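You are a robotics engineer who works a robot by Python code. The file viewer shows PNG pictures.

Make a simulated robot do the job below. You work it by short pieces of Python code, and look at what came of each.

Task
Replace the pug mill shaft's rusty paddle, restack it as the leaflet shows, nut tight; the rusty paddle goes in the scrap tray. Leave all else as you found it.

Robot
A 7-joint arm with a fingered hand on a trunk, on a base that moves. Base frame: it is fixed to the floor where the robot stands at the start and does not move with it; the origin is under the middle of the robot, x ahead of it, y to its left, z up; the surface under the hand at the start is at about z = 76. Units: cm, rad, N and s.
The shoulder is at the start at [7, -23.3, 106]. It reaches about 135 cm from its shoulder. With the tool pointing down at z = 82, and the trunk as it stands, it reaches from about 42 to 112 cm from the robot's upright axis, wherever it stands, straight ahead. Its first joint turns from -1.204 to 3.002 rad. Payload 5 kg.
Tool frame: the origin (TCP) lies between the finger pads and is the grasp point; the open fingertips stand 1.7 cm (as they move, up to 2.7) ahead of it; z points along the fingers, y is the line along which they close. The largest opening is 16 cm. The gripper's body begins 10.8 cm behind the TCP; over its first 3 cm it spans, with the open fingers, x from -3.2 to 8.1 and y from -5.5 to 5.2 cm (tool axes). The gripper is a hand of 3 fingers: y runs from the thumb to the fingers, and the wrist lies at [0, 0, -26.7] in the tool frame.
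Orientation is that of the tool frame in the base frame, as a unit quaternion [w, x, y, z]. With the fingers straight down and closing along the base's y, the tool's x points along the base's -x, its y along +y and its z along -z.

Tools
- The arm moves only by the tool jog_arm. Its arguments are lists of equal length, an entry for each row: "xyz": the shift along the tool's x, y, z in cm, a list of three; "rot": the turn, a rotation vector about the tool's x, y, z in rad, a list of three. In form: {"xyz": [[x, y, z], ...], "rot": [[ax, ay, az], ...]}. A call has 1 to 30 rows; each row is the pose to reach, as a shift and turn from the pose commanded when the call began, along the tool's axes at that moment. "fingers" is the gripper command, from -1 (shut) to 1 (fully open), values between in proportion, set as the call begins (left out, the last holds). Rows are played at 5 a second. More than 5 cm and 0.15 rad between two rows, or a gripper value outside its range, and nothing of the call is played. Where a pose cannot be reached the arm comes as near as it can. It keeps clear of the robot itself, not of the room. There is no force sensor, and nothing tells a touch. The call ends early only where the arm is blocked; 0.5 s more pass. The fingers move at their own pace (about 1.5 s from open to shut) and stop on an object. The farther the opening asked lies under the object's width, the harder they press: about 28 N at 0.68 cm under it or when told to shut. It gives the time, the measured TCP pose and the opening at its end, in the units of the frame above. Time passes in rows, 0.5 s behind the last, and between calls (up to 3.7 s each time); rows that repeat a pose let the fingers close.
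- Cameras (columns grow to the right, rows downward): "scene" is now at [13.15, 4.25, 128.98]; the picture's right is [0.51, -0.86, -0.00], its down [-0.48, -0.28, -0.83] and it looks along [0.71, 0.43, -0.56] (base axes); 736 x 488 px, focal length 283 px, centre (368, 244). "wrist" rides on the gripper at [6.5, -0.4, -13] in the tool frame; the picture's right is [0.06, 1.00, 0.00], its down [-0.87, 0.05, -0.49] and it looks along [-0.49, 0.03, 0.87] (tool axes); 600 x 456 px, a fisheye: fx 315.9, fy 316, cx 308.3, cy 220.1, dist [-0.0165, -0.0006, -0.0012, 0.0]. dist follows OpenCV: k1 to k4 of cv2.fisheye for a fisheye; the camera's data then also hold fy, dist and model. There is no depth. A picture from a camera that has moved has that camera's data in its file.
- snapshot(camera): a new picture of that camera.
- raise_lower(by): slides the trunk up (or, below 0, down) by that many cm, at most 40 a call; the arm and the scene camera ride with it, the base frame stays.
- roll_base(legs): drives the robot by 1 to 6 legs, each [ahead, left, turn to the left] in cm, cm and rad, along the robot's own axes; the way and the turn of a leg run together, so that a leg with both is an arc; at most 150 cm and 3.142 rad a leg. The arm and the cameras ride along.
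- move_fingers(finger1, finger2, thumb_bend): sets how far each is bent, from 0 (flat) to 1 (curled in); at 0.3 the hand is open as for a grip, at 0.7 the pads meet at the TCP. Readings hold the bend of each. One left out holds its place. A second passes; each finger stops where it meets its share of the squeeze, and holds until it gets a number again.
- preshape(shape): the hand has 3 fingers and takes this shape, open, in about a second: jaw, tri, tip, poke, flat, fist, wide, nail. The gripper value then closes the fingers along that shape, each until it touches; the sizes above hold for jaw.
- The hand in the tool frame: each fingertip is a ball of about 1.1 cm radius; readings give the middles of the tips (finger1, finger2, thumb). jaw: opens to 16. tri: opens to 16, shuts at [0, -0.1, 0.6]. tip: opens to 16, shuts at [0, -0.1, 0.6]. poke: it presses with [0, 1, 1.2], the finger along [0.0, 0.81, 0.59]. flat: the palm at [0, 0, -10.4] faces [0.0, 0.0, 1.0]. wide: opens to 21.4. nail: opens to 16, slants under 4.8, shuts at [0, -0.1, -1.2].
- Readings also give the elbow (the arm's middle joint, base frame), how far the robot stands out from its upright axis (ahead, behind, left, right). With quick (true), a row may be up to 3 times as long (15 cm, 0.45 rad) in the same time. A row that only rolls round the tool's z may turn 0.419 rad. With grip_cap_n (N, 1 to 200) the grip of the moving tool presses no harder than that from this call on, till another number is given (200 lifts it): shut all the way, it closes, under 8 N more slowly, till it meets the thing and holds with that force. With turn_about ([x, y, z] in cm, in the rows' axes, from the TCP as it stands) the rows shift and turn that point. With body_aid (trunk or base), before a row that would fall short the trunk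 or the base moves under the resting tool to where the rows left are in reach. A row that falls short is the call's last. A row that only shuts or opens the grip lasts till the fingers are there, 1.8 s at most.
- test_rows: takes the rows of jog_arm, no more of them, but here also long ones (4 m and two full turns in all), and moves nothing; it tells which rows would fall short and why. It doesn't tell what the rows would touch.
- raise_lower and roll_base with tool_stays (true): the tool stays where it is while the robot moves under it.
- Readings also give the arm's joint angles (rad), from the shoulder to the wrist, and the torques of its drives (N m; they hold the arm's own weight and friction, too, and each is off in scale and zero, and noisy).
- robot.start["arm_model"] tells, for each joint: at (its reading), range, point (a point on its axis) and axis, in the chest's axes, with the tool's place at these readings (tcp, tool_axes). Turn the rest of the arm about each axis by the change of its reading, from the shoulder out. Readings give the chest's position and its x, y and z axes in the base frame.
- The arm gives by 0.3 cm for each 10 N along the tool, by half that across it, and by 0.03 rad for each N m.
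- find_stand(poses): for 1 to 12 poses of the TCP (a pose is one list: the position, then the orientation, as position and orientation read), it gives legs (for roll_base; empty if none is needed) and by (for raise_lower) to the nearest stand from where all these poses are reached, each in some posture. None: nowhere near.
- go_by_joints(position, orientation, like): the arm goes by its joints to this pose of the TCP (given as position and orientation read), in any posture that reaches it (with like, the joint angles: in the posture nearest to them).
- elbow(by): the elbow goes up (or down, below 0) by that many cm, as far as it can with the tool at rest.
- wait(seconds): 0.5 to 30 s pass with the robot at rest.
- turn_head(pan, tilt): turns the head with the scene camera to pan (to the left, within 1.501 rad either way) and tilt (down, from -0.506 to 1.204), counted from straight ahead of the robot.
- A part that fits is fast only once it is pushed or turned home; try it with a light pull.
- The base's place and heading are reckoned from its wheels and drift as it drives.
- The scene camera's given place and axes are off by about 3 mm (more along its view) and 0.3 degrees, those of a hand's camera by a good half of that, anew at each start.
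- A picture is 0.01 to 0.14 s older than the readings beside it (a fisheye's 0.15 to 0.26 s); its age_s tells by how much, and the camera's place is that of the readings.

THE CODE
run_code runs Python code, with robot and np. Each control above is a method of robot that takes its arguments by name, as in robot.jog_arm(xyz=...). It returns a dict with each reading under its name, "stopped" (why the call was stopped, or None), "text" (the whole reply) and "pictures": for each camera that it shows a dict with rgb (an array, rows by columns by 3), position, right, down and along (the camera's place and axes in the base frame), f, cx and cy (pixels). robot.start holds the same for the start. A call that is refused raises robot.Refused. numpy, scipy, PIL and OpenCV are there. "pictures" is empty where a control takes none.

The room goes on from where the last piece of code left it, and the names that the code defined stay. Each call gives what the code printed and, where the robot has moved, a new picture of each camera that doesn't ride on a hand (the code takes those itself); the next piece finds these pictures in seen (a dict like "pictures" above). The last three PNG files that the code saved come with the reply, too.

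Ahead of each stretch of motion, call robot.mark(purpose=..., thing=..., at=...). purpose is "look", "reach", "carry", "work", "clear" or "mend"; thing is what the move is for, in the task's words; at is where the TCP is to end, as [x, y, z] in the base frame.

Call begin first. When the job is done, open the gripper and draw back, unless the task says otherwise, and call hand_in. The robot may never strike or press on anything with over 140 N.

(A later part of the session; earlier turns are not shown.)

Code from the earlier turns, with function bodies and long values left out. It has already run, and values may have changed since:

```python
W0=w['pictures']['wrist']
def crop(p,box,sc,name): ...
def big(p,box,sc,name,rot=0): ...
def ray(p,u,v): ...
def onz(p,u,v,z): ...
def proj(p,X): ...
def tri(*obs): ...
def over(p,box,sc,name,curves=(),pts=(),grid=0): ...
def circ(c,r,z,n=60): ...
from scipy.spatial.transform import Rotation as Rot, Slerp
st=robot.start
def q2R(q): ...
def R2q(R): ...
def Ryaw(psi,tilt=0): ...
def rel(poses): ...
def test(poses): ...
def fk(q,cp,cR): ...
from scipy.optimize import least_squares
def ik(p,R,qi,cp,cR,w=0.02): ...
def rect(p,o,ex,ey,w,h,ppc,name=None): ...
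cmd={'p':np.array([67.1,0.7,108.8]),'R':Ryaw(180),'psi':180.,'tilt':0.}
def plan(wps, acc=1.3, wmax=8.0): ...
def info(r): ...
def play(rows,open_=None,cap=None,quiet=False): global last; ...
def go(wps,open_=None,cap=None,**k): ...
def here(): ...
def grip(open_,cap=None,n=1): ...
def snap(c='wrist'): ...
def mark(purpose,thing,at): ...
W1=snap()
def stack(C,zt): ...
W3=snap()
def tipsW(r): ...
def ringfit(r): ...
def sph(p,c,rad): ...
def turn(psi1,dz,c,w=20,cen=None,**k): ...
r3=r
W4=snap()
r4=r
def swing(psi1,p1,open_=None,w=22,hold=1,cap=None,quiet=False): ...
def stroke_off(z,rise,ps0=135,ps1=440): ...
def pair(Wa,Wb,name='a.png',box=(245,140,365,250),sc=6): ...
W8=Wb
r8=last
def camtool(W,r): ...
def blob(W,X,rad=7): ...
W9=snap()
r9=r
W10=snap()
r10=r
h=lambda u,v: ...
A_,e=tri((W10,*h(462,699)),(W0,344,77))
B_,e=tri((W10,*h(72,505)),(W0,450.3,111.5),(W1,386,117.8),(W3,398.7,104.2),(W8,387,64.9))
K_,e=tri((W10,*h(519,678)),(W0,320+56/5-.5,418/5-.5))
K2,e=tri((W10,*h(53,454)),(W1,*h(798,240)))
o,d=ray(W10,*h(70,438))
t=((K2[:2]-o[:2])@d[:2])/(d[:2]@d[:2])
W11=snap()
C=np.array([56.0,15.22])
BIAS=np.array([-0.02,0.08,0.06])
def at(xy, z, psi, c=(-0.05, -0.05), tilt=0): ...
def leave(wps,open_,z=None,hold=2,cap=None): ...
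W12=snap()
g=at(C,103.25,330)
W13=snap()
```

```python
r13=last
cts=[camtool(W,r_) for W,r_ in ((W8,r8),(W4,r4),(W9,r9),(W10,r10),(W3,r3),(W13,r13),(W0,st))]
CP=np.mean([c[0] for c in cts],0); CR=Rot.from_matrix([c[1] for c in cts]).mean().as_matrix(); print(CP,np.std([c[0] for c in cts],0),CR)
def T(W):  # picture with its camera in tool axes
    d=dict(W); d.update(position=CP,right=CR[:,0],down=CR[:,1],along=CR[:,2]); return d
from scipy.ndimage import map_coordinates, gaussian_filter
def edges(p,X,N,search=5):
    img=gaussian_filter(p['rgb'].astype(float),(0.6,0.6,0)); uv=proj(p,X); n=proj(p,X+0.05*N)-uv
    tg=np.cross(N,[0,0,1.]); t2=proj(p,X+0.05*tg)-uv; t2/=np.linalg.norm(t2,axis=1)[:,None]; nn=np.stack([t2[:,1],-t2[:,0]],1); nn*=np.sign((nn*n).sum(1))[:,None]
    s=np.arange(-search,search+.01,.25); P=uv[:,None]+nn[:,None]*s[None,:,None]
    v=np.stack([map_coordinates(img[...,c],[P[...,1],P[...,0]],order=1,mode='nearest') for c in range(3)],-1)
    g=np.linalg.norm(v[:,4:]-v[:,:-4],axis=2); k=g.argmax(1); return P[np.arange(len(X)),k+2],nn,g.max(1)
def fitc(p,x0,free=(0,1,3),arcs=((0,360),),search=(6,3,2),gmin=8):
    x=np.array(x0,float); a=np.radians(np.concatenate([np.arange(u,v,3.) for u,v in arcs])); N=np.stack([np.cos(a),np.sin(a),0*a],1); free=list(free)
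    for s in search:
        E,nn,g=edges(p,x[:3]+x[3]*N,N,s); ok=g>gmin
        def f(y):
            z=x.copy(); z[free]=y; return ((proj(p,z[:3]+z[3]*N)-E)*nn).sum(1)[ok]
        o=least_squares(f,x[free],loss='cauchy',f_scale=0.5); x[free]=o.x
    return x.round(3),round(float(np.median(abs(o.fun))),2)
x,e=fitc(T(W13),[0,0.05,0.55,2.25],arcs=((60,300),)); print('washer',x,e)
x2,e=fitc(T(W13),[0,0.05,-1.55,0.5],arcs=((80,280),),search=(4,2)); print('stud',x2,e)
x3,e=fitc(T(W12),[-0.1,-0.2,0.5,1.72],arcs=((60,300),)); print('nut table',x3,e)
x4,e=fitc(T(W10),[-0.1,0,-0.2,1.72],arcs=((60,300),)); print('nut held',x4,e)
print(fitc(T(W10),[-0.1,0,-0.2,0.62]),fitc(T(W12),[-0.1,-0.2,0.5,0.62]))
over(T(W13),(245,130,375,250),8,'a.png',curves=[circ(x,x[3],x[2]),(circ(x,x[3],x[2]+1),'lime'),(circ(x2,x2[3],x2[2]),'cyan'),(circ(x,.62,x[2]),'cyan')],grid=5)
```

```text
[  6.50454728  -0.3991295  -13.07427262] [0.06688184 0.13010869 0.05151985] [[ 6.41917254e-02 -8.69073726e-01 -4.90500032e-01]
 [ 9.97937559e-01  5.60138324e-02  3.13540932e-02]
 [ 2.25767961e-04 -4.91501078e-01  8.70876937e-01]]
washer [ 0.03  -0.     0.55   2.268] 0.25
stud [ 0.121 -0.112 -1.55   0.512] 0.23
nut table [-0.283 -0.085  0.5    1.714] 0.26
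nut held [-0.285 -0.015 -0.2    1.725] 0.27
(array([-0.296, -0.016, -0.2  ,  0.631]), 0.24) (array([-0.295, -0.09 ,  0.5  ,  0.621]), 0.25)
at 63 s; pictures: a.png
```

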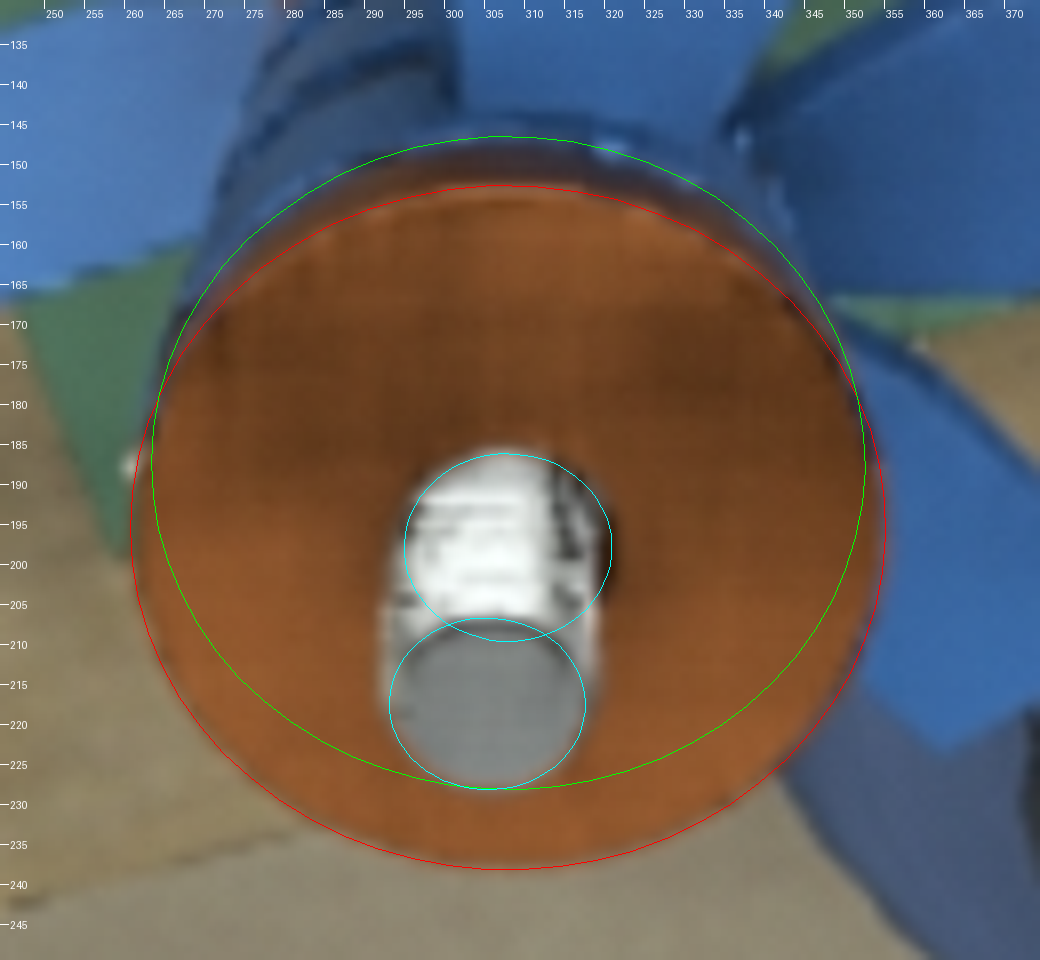

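```python
mark('reach','washer',cmd['p'])
r=grip(0,cap=16); ringfit(r)
W14=snap()
mark('carry','washer',[77,-6,77.9])
p=cmd['p'].copy()
r=go([([p[0],p[1],107.2],330,0,0,1.5)])
W15=snap(); r15=r; pair(W14,W15,box=(215,110,395,260),sc=4)
print(fitc(T(W15),[0,0.0,0.55,2.25],arcs=((130,230),(280,330),(30,50))),fitc(T(W15),[0,0,0.55,0.65]))
```

```text
t 64.6 pos [56.12, 15.13, 103.29] err [0.08 0.06 0.1 ] rot [-0.2 -0.2 -0.1] w 3.64 stop None
   tips [[1.53, 2.65, 0.57], [-1.59, 2.77, 0.62], [-0.11, -3.09, 0.43]] q [2.4, 0.138, -1.796, 1.901, -1.182, 0.735, -0.801] tq [44.09, 12.8, 13.01, -9.15, -0.66, -0.06, 0.22] chest 105.92
   ring in tool [-0.13  0.02] R 3.11 world [ 56.    15.18 102.75]
t 66.1 pos [56.08, 15.27, 107.31] err [0.04 0.2  0.11] rot [-0.1 -0.1 -0.1] w 3.72 stop None
   tips [[1.5, 2.65, 0.69], [-1.59, 2.77, 0.62], [-0.11, -3.09, 0.43]] q [2.445, 0.138, -1.785, 1.855, -1.216, 0.798, -0.848] tq [42.75, 11.49, 12.79, -11.37, -0.14, -0.21, 0.03] chest 105.92
(array([-0.025,  0.026,  0.55 ,  2.364]), 0.37) (array([-0.13 ,  0.017,  0.55 ,  0.663]), 0.26)
at 66 s; pictures: scene, a.png
```

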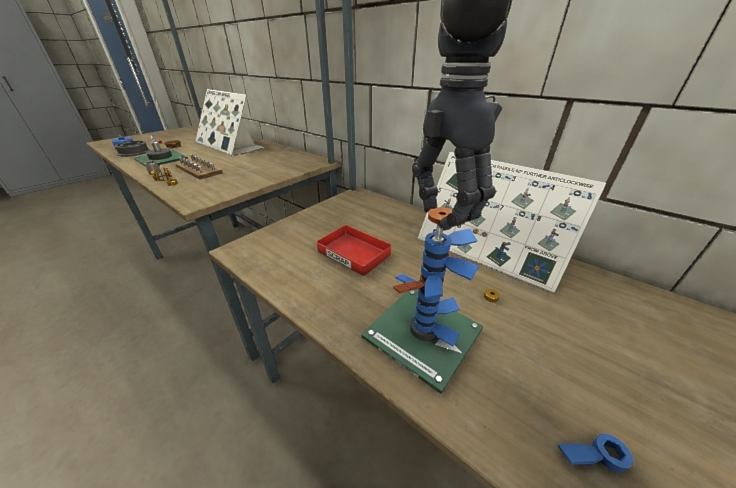

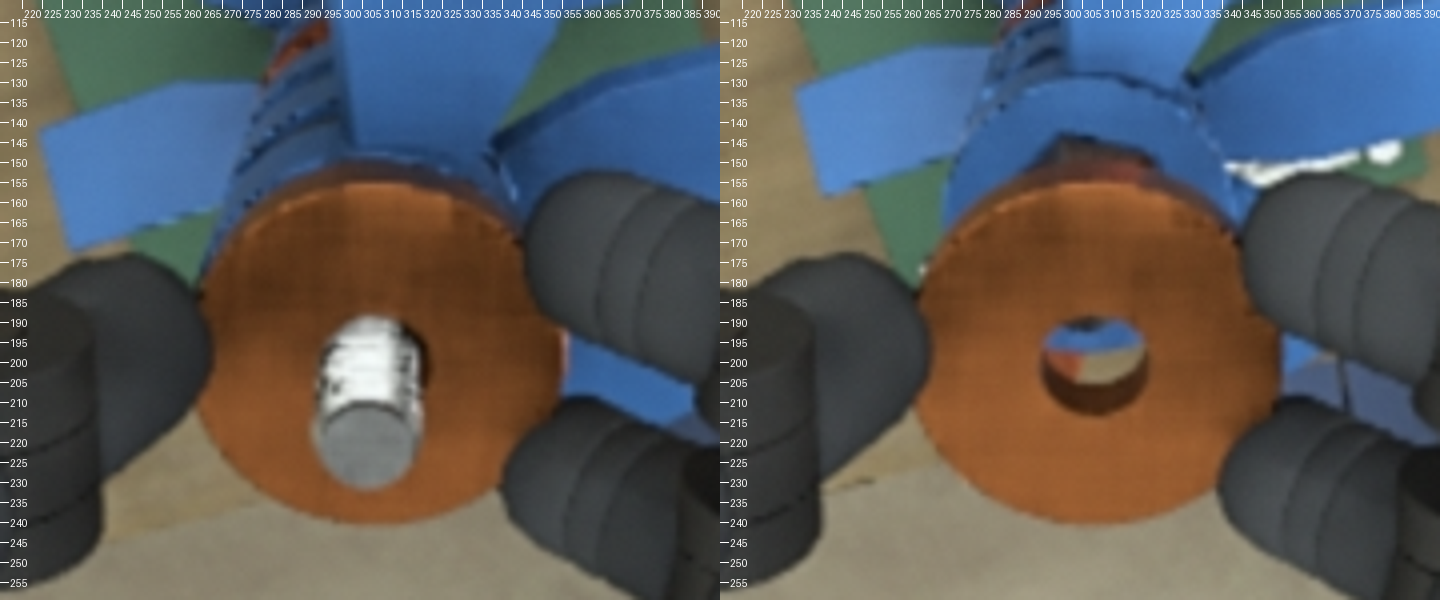

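```python
NUT=np.array([75.68,4.11])
g=at(NUT,78.95,325,c=(-0.13,0.02))
mark('carry','washer',g)
r=go([([57,15,109],330,0,1,3),([g[0],g[1],106],325,0,12,4.5),(g+[0,0,2],325,0,1,4.5),(g,325,0,0,1)])
W16=snap(); over(W16,(215,110,395,260),6,'a.png',grid=10)
over(snap('scene'),(460,265,530,325),12,'c.png',grid=5)
```

```text
t 69.5 pos [75.75, 4.16, 79.04] err [-0.07  0.19  0.15] rot [-0.2 -0.2 -0.2] w 3.72 stop None
   tips [[1.5, 2.65, 0.69], [-1.59, 2.77, 0.62], [-0.11, -3.09, 0.43]] q [2.094, 0.194, -2.135, 1.728, -1.051, 0.433, -1.028] tq [59.7, 4.28, 15.04, -7.08, -0.22, -0.08, 0.1] chest 105.97
at 69 s; pictures: scene, a.png, c.png
```

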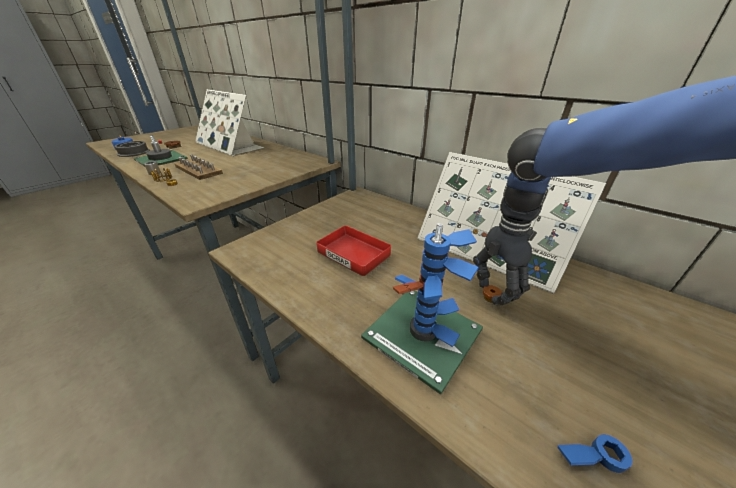

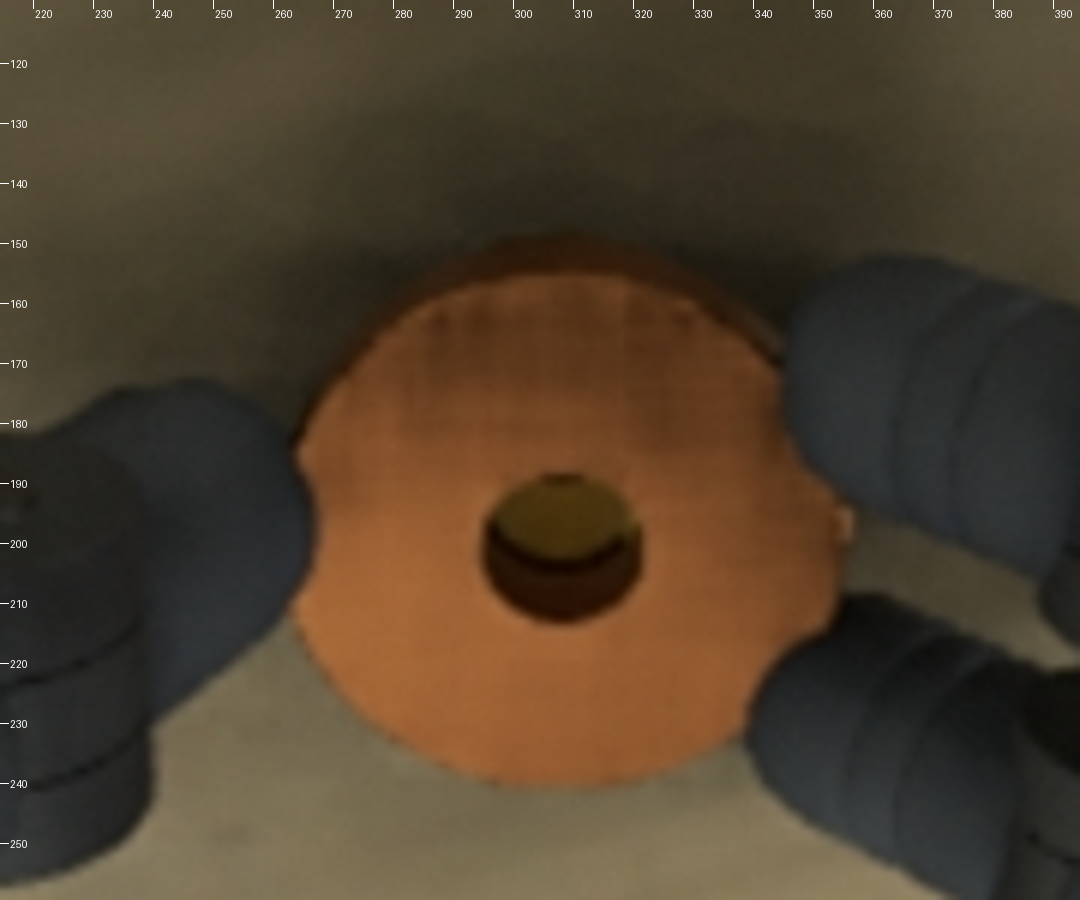

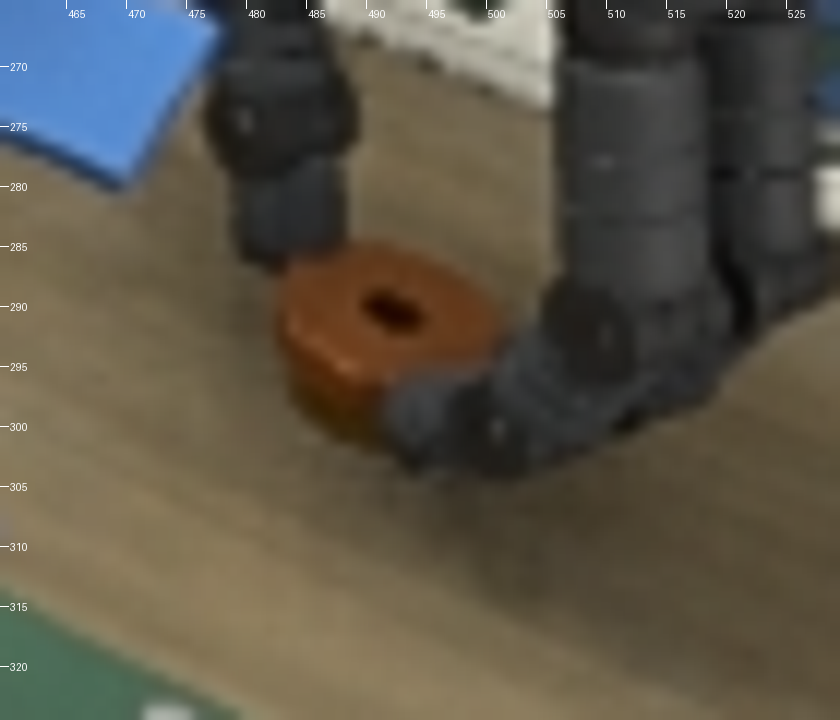

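```python
REC={}
def release(name,open_=7.2,dz=0.0,n=2):
    mark('clear',name,cmd['p']); h0=here(); h0[2]+=dz
    r=play([h0]*n,open_=open_); W=snap(); REC[name]=dict(W=W,r=r,cmd=dict(cmd)); return W
Wr=release('washer',dz=-0.12)
g=at(C,101.75,320); p=cmd['p'].copy()
mark('reach','top paddle',g)
r=go([([p[0],p[1],108],322,0,12,4.5),([g[0],g[1],110.5],320,0,3,4.5),(g,320,0,0,2.5)])
W17=snap(); r17=r; pair(Wr,W17,box=(215,10,395,260),sc=4)
print(fitc(T(Wr),[-0.1,0.0,0.55,2.25],arcs=((120,240),(280,330),(30,50))),fitc(T(Wr),[-0.1,0,0.55,0.65]))
x,e=fitc(T(W17),[0,0.0,-0.15,2.3],arcs=((60,300),)); print(x,e)
```

```text
t 70.4 pos [75.77, 4.14, 78.92] err [-0.05  0.17  0.15] rot [-0.1  0.   0.1] w 5.65 stop None
   tips [[1.51, 3.67, 0.54], [-1.5, 3.86, 0.63], [0.0, -4.07, 0.48]] q [2.093, 0.194, -2.136, 1.726, -1.051, 0.431, -1.033] tq [59.44, 3.61, 16.28, -6.43, -0.27, -0.06, 0.34] chest 105.96
t 74.1 pos [55.96, 15.11, 101.82] err [-0.07  0.04  0.13] rot [0.  0.1 0.4] w 7.13 stop None
   tips [[1.44, 4.56, 0.57], [-1.52, 4.68, 0.59], [-0.05, -4.64, 0.51]] q [2.398, 0.134, -1.82, 1.92, -1.138, 0.719, -0.607] tq [44.49, 11.82, 13.01, -8.29, -0.12, -0.39, 0.23] chest 106.01
(array([-0.242,  0.037,  0.55 ,  2.281]), 0.38) (array([-0.237,  0.043,  0.55 ,  0.668]), 0.23)
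[ 0.316 -0.046 -0.15   2.185] 0.17
at 74 s; pictures: scene, a.png
```

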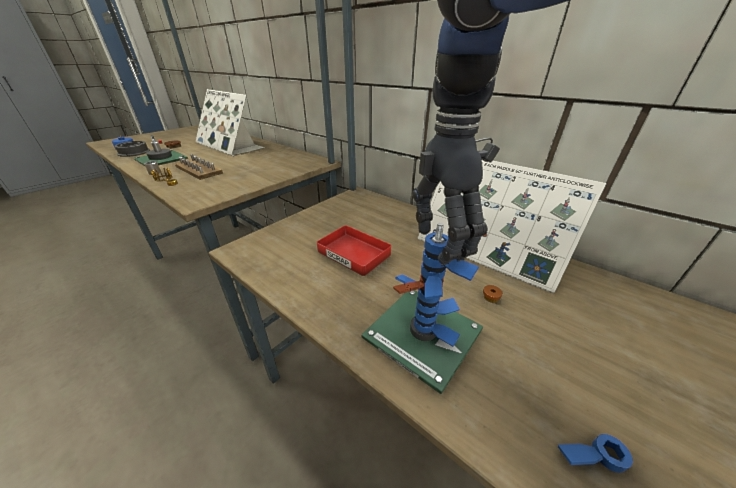

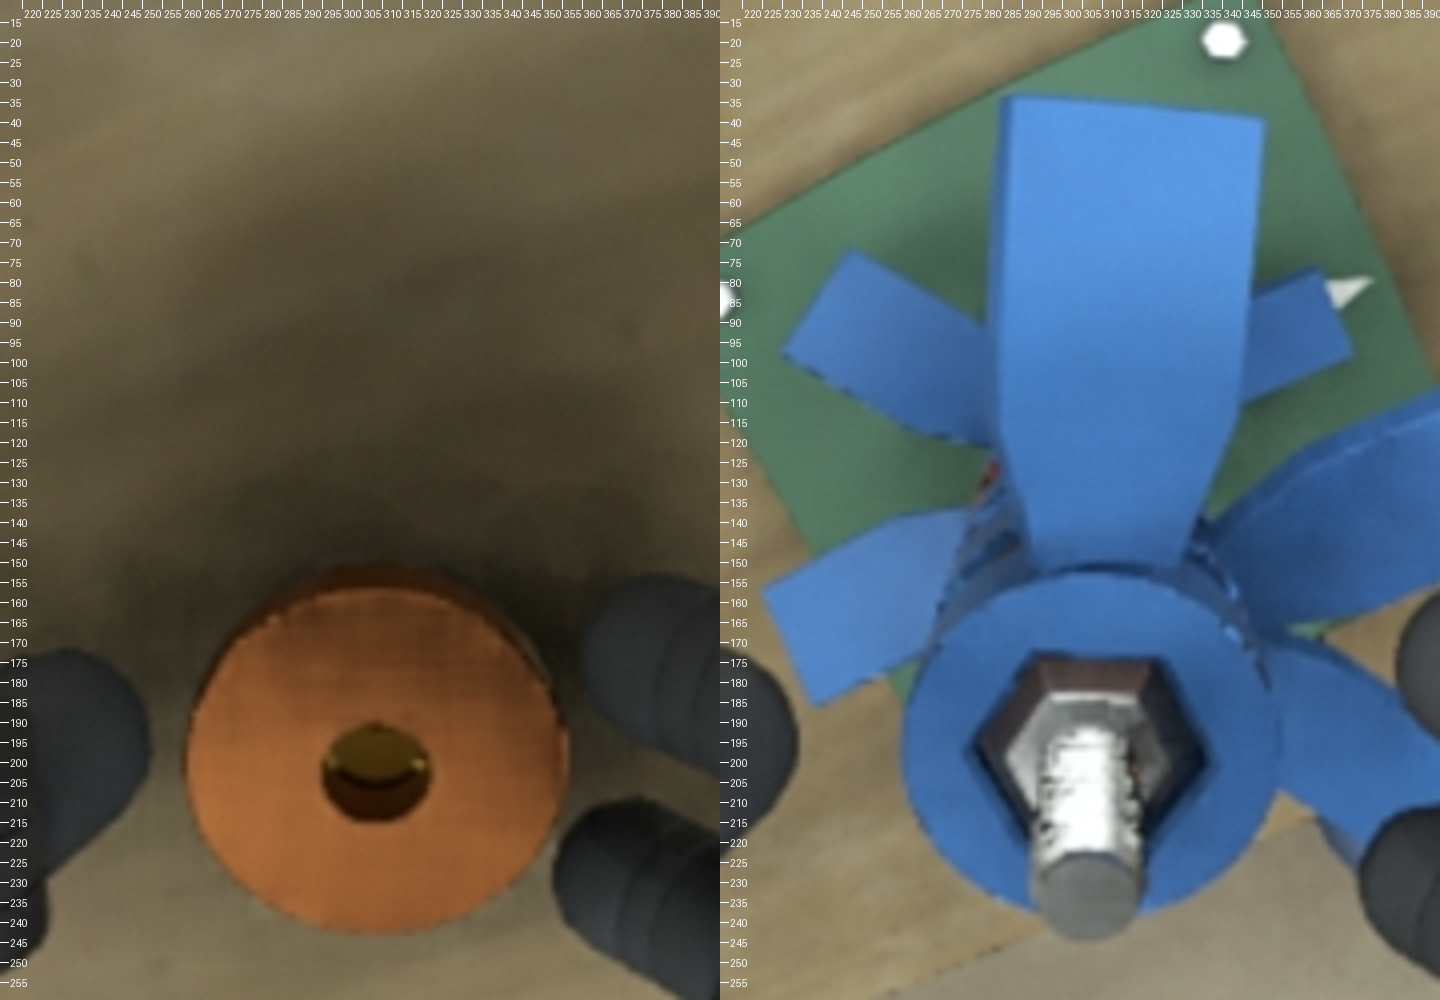

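```python
S17=snap('scene')
cs=[(sph(S17,t,1.05),'lime') for t in tipsW(r17)]+[(circ(C,2.3,z),c) for z,c in ((101.5,'red'),(99.5,'red'),(98.5,'yellow'),(96.5,'yellow'))]+[(circ(C,.5,104.6),'cyan')]
over(S17,(405,195,485,275),12,'a.png',curves=cs,grid=5)
def world(r,x): return np.array(r['position'])+q2R(r['orientation'])@np.array(x[:3])
for z in (-0.2,0.1,0.4,0.7):
    x,e=fitc(T(W17),[0.3-(z+.15)*.5,0.0,z,2.185*(13.07+z)/12.92],arcs=((60,150),(210,300))); w=world(r17,x)
    z2=r15['position'][2]-w[2]
    x2,e2_=fitc(T(W15),[0.3-(z+.15)*.5,0,z2,x[3]],arcs=((-85,85),),search=(4,2)); print(z,x,w.round(2),'|',x2,e2_,world(r15,x2).round(2))
for nm,W,r_,z in (('13',W13,r13,-1.55),('17',W17,r17,-2.9),('3',W3,r3,-0.3),('4',W4,r4,-0.2)):
    x,e=fitc(T(W),[0.05 if nm in('13','17') else -.3,-0.05,z,0.52],arcs=((80,280),),search=(4,2)); o=world(r_,CP); w=world(r_,x); d=(w-o)/(o[2]-w[2])
    print(nm,x,e,[(zz,(o+d*(o[2]-zz))[:2].round(2).tolist()) for zz in (104.4,104.6,104.8)])
```

```text
-0.2 [ 0.345 -0.049 -0.2    2.177] [ 56.26  14.93 102.02] | [ 0.006 -0.081  5.291  2.291] 0.5 [ 56.13  15.32 102.02]
0.1 [ 0.202 -0.04   0.1    2.229] [ 56.14  15.01 101.72] | [-0.214 -0.     5.59   2.437] 0.62 [ 55.9   15.36 101.72]
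0.4 [ 0.057 -0.032  0.4    2.278] [ 56.02  15.1  101.42] | [-0.296 -0.016  5.89   2.455] 0.57 [ 55.84  15.42 101.42]
0.7 [-0.085 -0.024  0.7    2.33 ] [ 55.91  15.18 101.12] | [-4.240e-01  5.000e-03  6.190e+00  2.509e+00] 0.59 [ 55.72  15.46 101.12]
13 [ 0.12  -0.111 -1.55   0.512] 0.25 [(104.4, [55.95, 15.18]), (104.6, [56.05, 15.13]), (104.8, [56.15, 15.08])]
17 [ 0.214 -0.073 -2.9    0.539] 0.2 [(104.4, [56.02, 15.15]), (104.6, [56.12, 15.07]), (104.8, [56.22, 15.0])]
3 [-0.197 -0.18  -0.3    0.535] 0.27 [(104.4, [56.12, 14.97]), (104.6, [56.07, 15.06]), (104.8, [56.02, 15.15])]
4 [-0.292 -0.151 -0.2    0.501] 0.16 [(104.4, [55.94, 14.96]), (104.6, [55.94, 15.07]), (104.8, [55.94, 15.17])]
at 74 s; pictures: a.png
```

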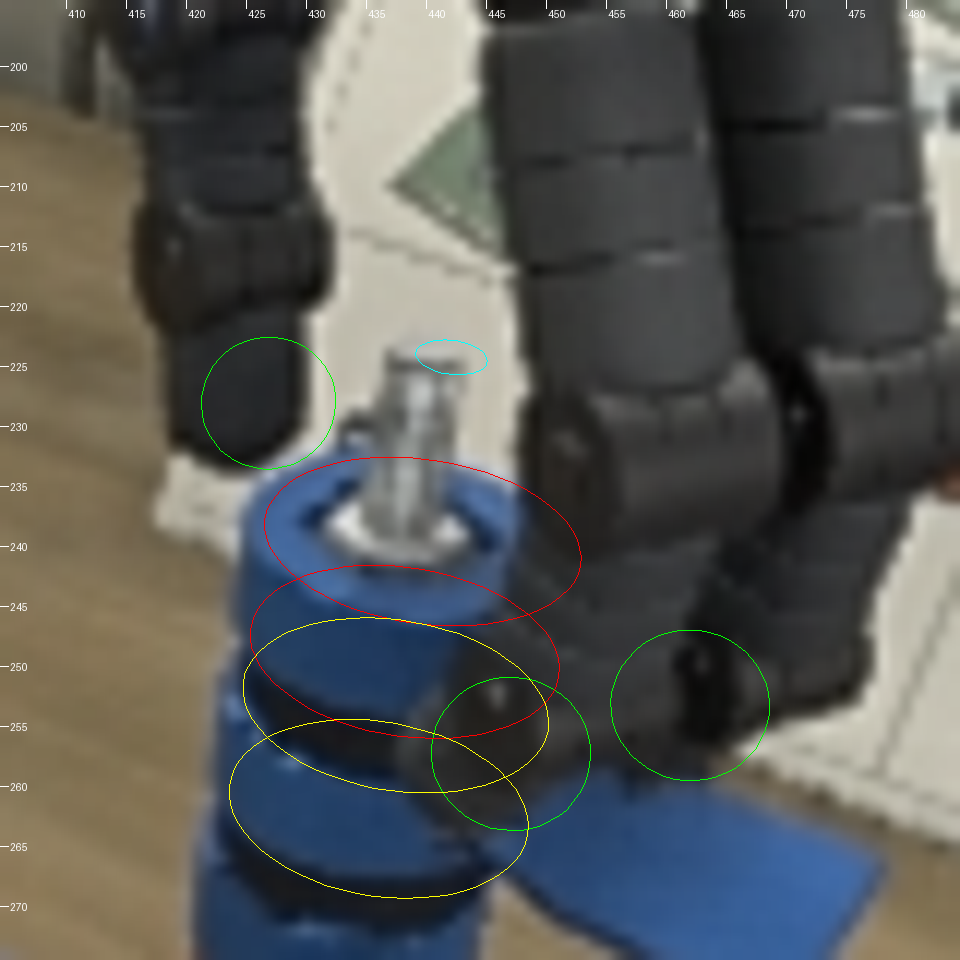

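```python
C=np.array([56.03,15.13]); CC=(-0.11,0.0); BIAS=np.array([-0.03,0.08,0.1])
g=at(C,101.5,320,CC)
mark('reach','top paddle',g)
r=play([np.r_[g,320,0]]*3,open_=0,cap=20); ringfit(r)
Wa=snap()
mark('carry','top paddle',[78,-14,78.1])
r=go([([g[0],g[1],107.5],320,0,0,1.5)])
Wb=snap(); REC['P8up']=dict(W=Wb,r=r,Wa=Wa); pair(Wa,Wb,box=(215,10,395,260),sc=4)
print(fitc(T(Wb),[-0.1,0.0,0.0,2.27],arcs=((130,230),(280,330),(30,50))))
```

```text
t 75.2 pos [56.04, 15.19, 101.41] err [-0.1   0.21  0.01] rot [0.  0.1 0.4] w 4.64 stop None
   tips [[1.52, 3.39, 0.67], [-1.47, 3.4, 0.62], [-0.03, -3.43, 0.54]] q [2.393, 0.136, -1.822, 1.923, -1.136, 0.712, -0.607] tq [42.94, 9.49, 12.58, -10.52, -0.58, -0.37, 0.33] chest 106.01
   ring in tool [0.01 0.15] R 3.58 world [ 55.96  15.07 100.8 ]
t 76.9 pos [55.88, 15.11, 107.52] err [-0.26  0.13  0.02] rot [0.1 0.1 0.4] w 1.0 stop None
   tips [[1.52, 1.49, 0.75], [-1.57, 1.37, 0.67], [0.02, -1.86, 0.42]] q [2.468, 0.138, -1.813, 1.859, -1.176, 0.815, -0.672] tq [41.06, 10.79, 12.59, -10.69, -0.4, -0.16, 0.23] chest 106.0
(array([0.161, 0.091, 0.   , 2.283]), 0.87)
at 77 s; pictures: scene, a.png
```

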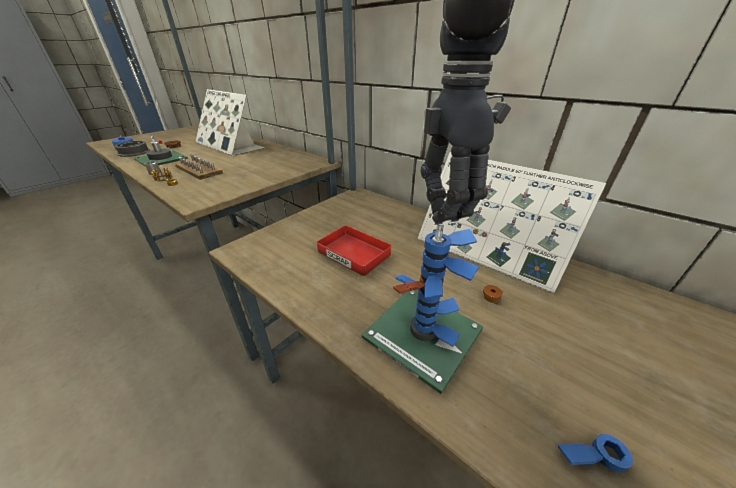

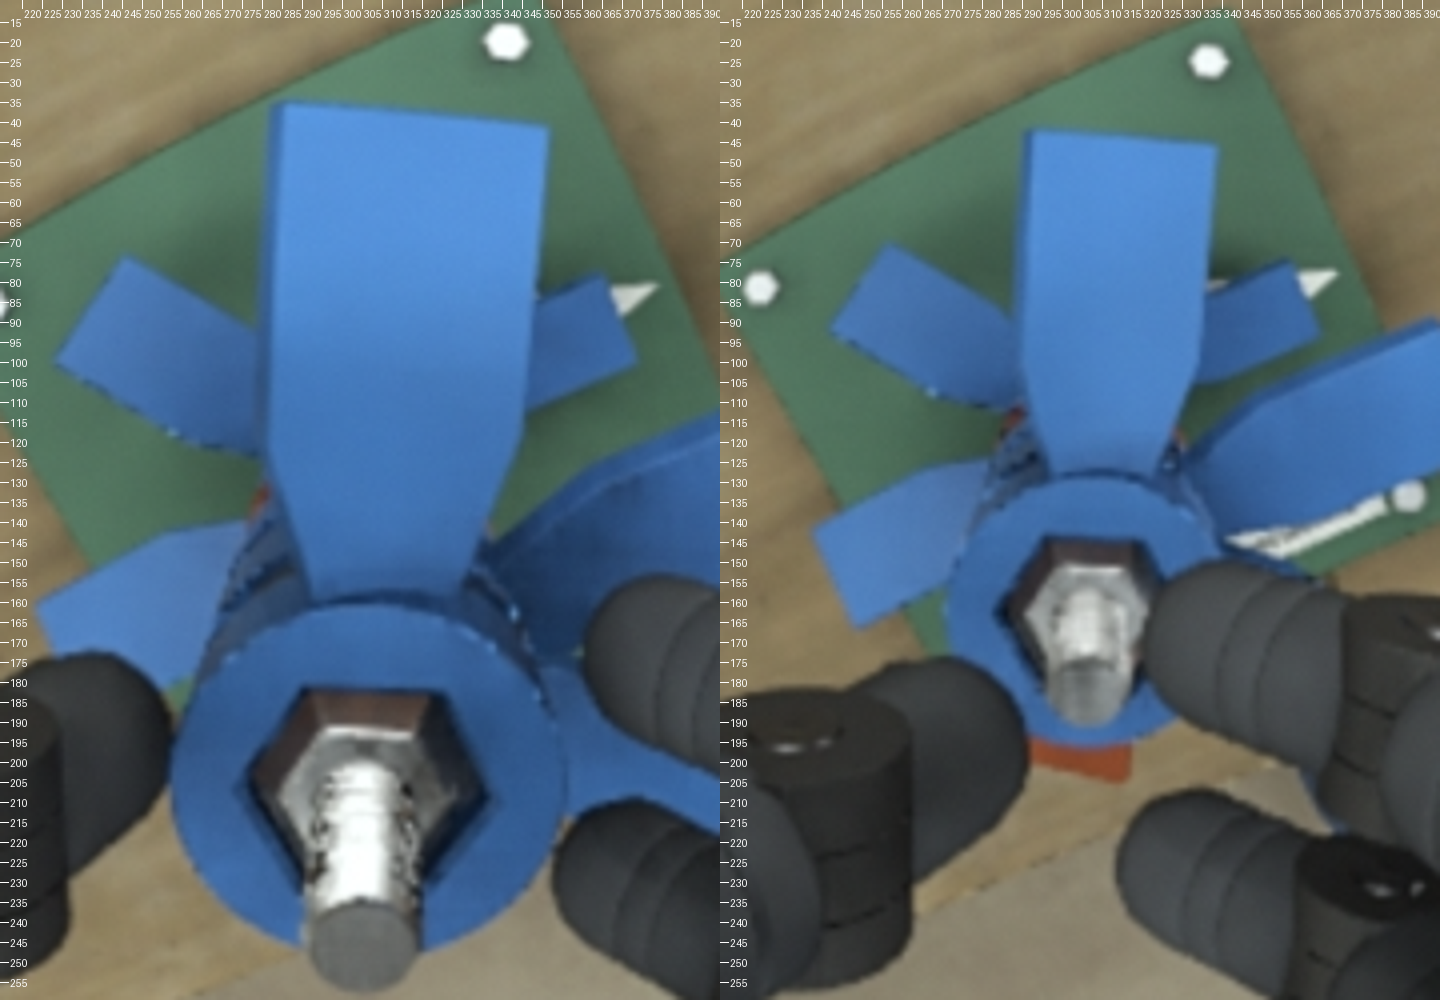

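```python
mark('mend','top paddle',g)
r=grip(6.5)
assert r['grip_width']>5.8
r=go([(g,320,0,0,2.5)])
r=grip(0,cap=20); ringfit(r)
Wa=snap(); over(Wa,(215,10,395,260),4,'a.png',grid=10)
```

```text
t 78.0 pos [55.85, 15.1, 107.51] err [-0.29  0.12  0.01] rot [0.  0.1 0.4] w 6.38 stop None
   tips [[1.45, 4.24, 0.73], [-1.52, 4.26, 0.7], [0.03, -4.36, 0.48]] q [2.468, 0.138, -1.813, 1.859, -1.176, 0.815, -0.672] tq [41.83, 11.98, 12.55, -11.57, -0.23, -0.29, 0.19] chest 106.0
t 79.4 pos [56.0, 15.04, 101.6] err [-0.14  0.06  0.2 ] rot [0.1 0.1 0.4] w 6.4 stop None
   tips [[1.45, 4.24, 0.73], [-1.52, 4.26, 0.7], [0.03, -4.36, 0.48]] q [2.402, 0.136, -1.829, 1.923, -1.127, 0.717, -0.606] tq [43.98, 9.97, 11.13, -8.79, -0.15, -0.01, 0.15] chest 105.96
t 81.2 pos [56.02, 15.04, 101.55] err [-0.12  0.06  0.15] rot [0.  0.1 0.4] w 3.79 stop None
   tips [[1.49, 2.58, 0.57], [-1.46, 2.57, 0.59], [0.0, -3.34, 0.39]] q [2.4, 0.136, -1.829, 1.923, -1.127, 0.717, -0.606] tq [44.76, 11.99, 14.04, -9.76, -0.18, -0.21, 0.14] chest 105.93
   ring in tool [ 0.02 -0.2 ] R 3.14 world [ 56.16  15.18 101.03]
at 81 s; pictures: scene, a.png
```

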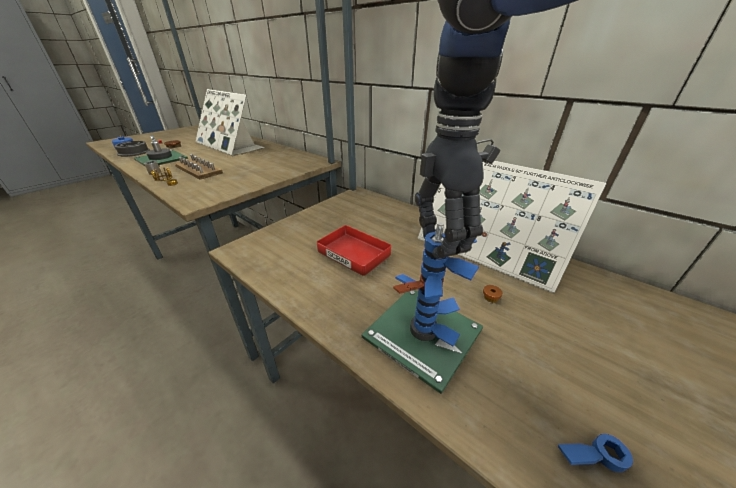

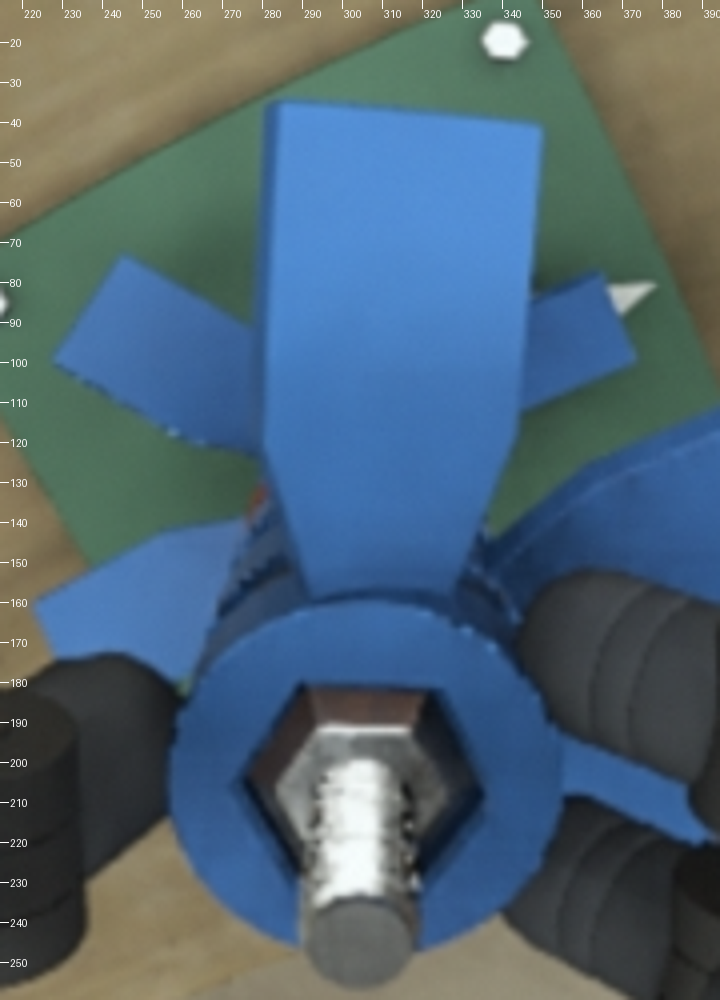

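```python
REC['P8grip']=dict(W=Wa,r=last,cmd=dict(cmd))
PL=dict(P8=np.array([74,-8.]),P7=np.array([63,-7.]),P6=np.array([52,-3.5]))
def carry_off(name,xy,zt,psi,zclear,c=CC):
    p=cmd['p'].copy(); g=at(xy,zt,psi,c); mark('carry',name,g); d=(g-p)[:2]; d/=np.linalg.norm(d)
    return go([([p[0],p[1],zclear+2.2],cmd['psi'],0,2.2,2.2),([g[0],g[1],zclear],psi,0,12,4.5),(g+[0,0,2],psi,0,1,4.5),(g,psi,0,0,1)])
r=carry_off('top paddle',PL['P8'],78.0,320,107.3)
Wb=snap(); pair(Wa,Wb,box=(215,10,395,260),sc=4)
```

```text
t 85.6 pos [74.13, -8.1, 77.99] err [0.02 0.05 0.09] rot [-0.1  0.  -0.1] w 3.67 stop None
   tips [[1.49, 2.58, 0.57], [-1.46, 2.57, 0.59], [0.09, -3.21, 0.41]] q [2.15, 0.374, -2.231, 1.871, -1.016, 0.386, -1.016] tq [58.58, -2.31, 16.8, -5.9, -0.01, -0.35, 0.13] chest 105.88
at 86 s; pictures: scene, a.png
```

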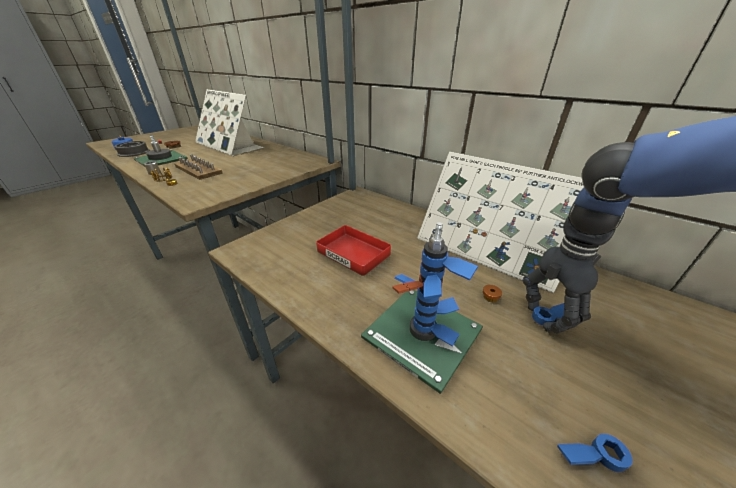

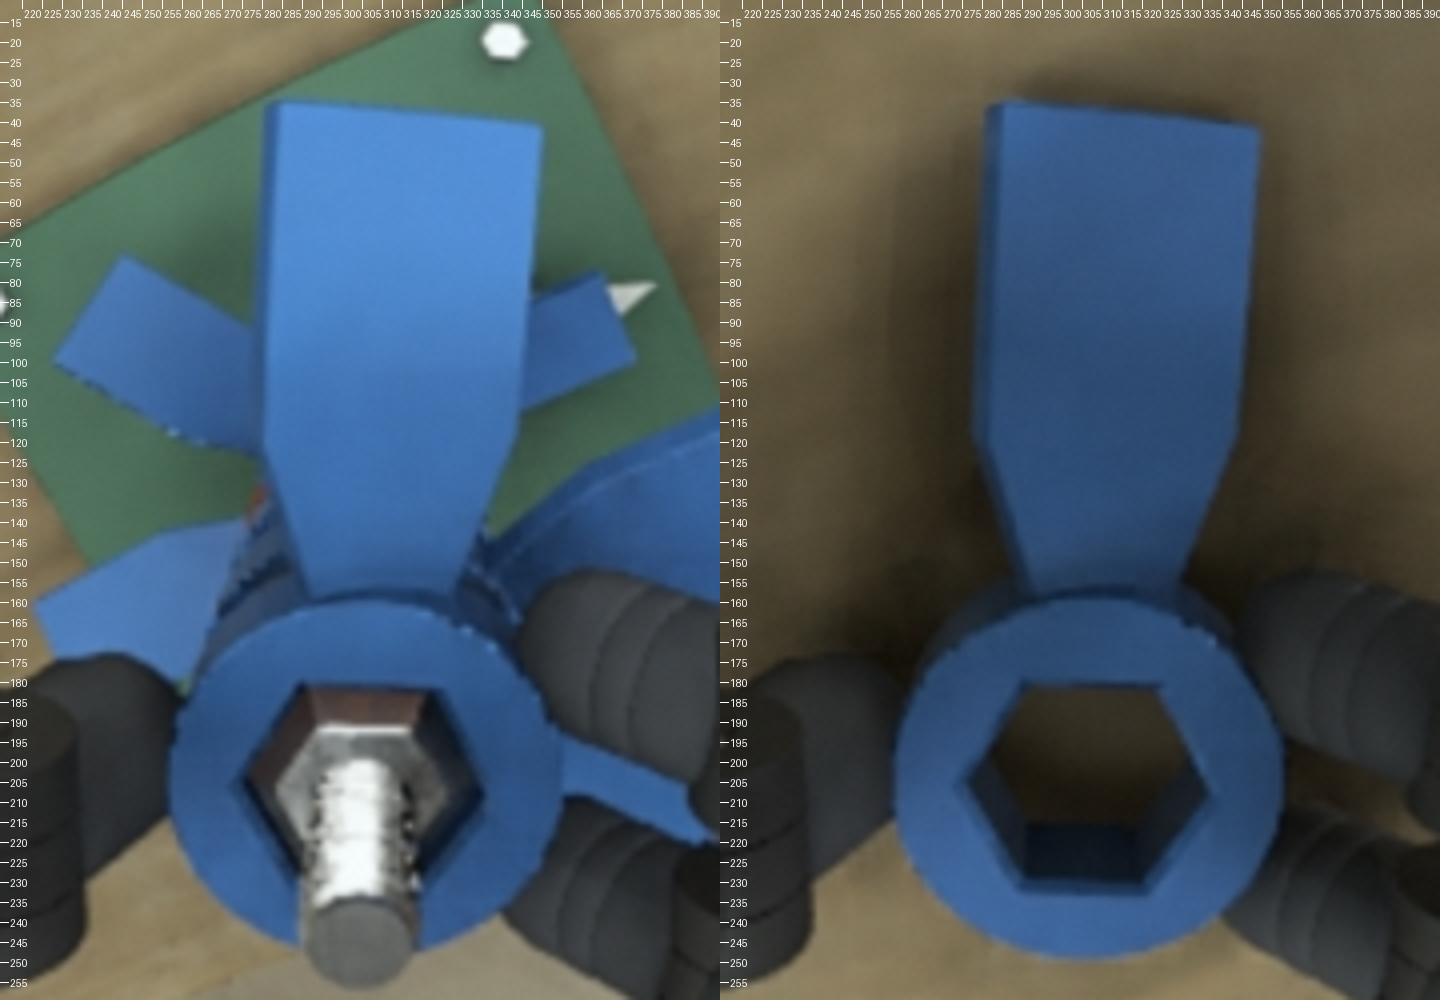

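```python
def release(name,open_=6.5,dz=0.0,key=None):
    mark('clear',name,cmd['p']); h0=here(); h0[2]+=dz
    r=play([h0],open_=open_); W=snap(); REC[key or name]=dict(W=W,r=r,cmd=dict(cmd)); assert r['grip_width']>open_-1.0; return W
def to_shaft(name,z,psi,c=CC):
    g=at(C,z,psi,c); p=cmd['p'].copy(); mark('reach',name,g)
    return go([([p[0],p[1],107.5],cmd['psi']+(psi-cmd['psi'])*.55,0,12,4.5),([g[0],g[1],110],psi,0,3,4.5),(g,psi,0,0,3)])
Wr=release('top paddle',dz=-0.08,key='P8')
r=to_shaft('spacer',100.05,260)
Wa=snap(); pair(Wr,Wa,box=(215,10,395,290),sc=4)
print(fitc(T(Wr),[-0.1,0.0,0.0,2.27],arcs=((60,300),)))
x,e=fitc(T(Wa),[-0.1,0.0,0.5,2.1],arcs=((60,150),(210,300))); print(x,e,world(r,x))
```

```text
t 86.8 pos [74.22, -8.08, 77.98] err [0.11 0.07 0.16] rot [-0.1 -0.1 -0.1] w 6.42 stop None
   tips [[1.48, 4.18, 0.6], [-1.52, 4.38, 0.73], [-0.05, -4.41, 0.51]] q [2.149, 0.374, -2.232, 1.869, -1.016, 0.384, -1.016] tq [56.02, -4.69, 13.23, -6.55, -0.37, -0.26, 0.21] chest 105.88
t 90.8 pos [55.83, 15.01, 99.97] err [-0.21  0.07  0.02] rot [-0.1 -0.2  0.2] w 6.44 stop None
   tips [[1.47, 4.29, 0.66], [-1.52, 4.38, 0.73], [-0.05, -4.41, 0.51]] q [2.37, 0.136, -1.815, 1.939, -1.143, 0.682, 0.456] tq [44.14, 12.05, 14.03, -9.03, -0.12, 0.03, 0.15] chest 105.98
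(array([-0.054, -0.124,  0.   ,  2.209]), 0.23)
[-0.297 -0.018  0.5    2.151] 0.23 [55.90042721 15.2986963  99.46977259]
at 91 s; pictures: scene, a.png
```

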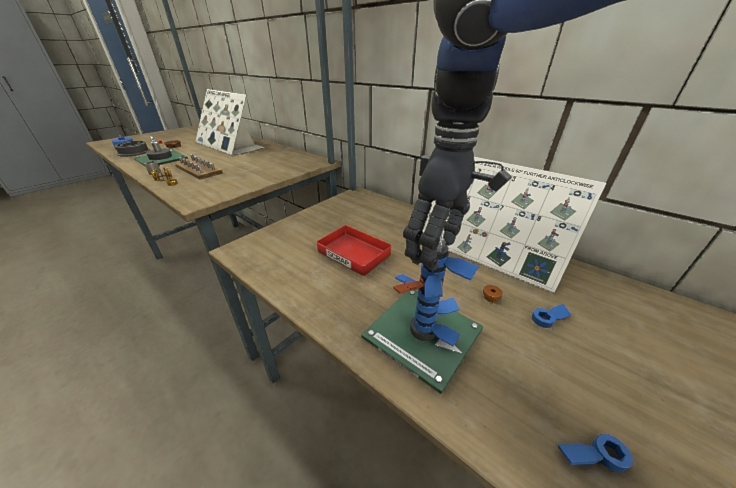

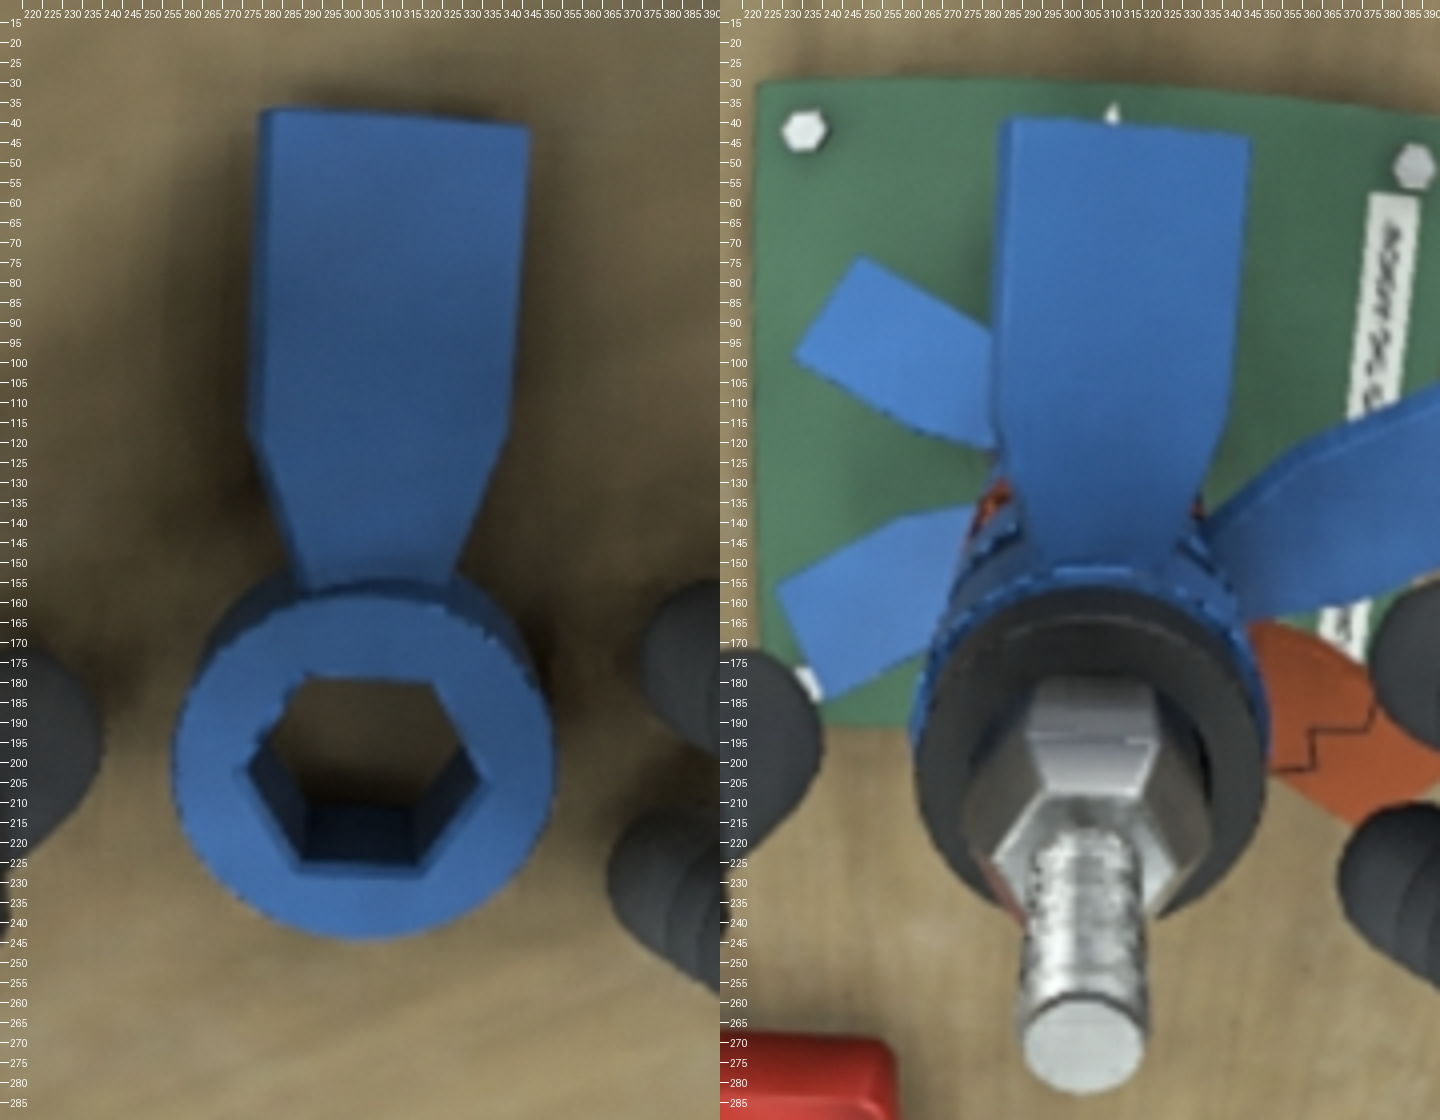

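```python
g=cmd['p']+np.array([0.05,0.08,0.2])
mark('reach','spacer',g)
r=play([np.r_[g,260,0]],open_=0,cap=16); ringfit(r)
Wb=snap(); pair(Wa,Wb,box=(215,110,395,290),sc=4)
```

```text
t 91.5 pos [56.0, 15.08, 100.19] err [-0.09  0.06  0.04] rot [-0.  -0.3  0.2] w 5.02 stop None
   tips [[1.52, 3.61, 0.52], [-1.46, 3.61, 0.7], [0.02, -3.75, 0.52]] q [2.372, 0.136, -1.815, 1.934, -1.145, 0.686, 0.452] tq [43.98, 11.43, 12.81, -9.8, -0.37, -0.2, 0.23] chest 105.98
   ring in tool [0.03 0.08] R 3.83 world [55.92 15.06 99.61]
at 92 s; pictures: scene, a.png
```

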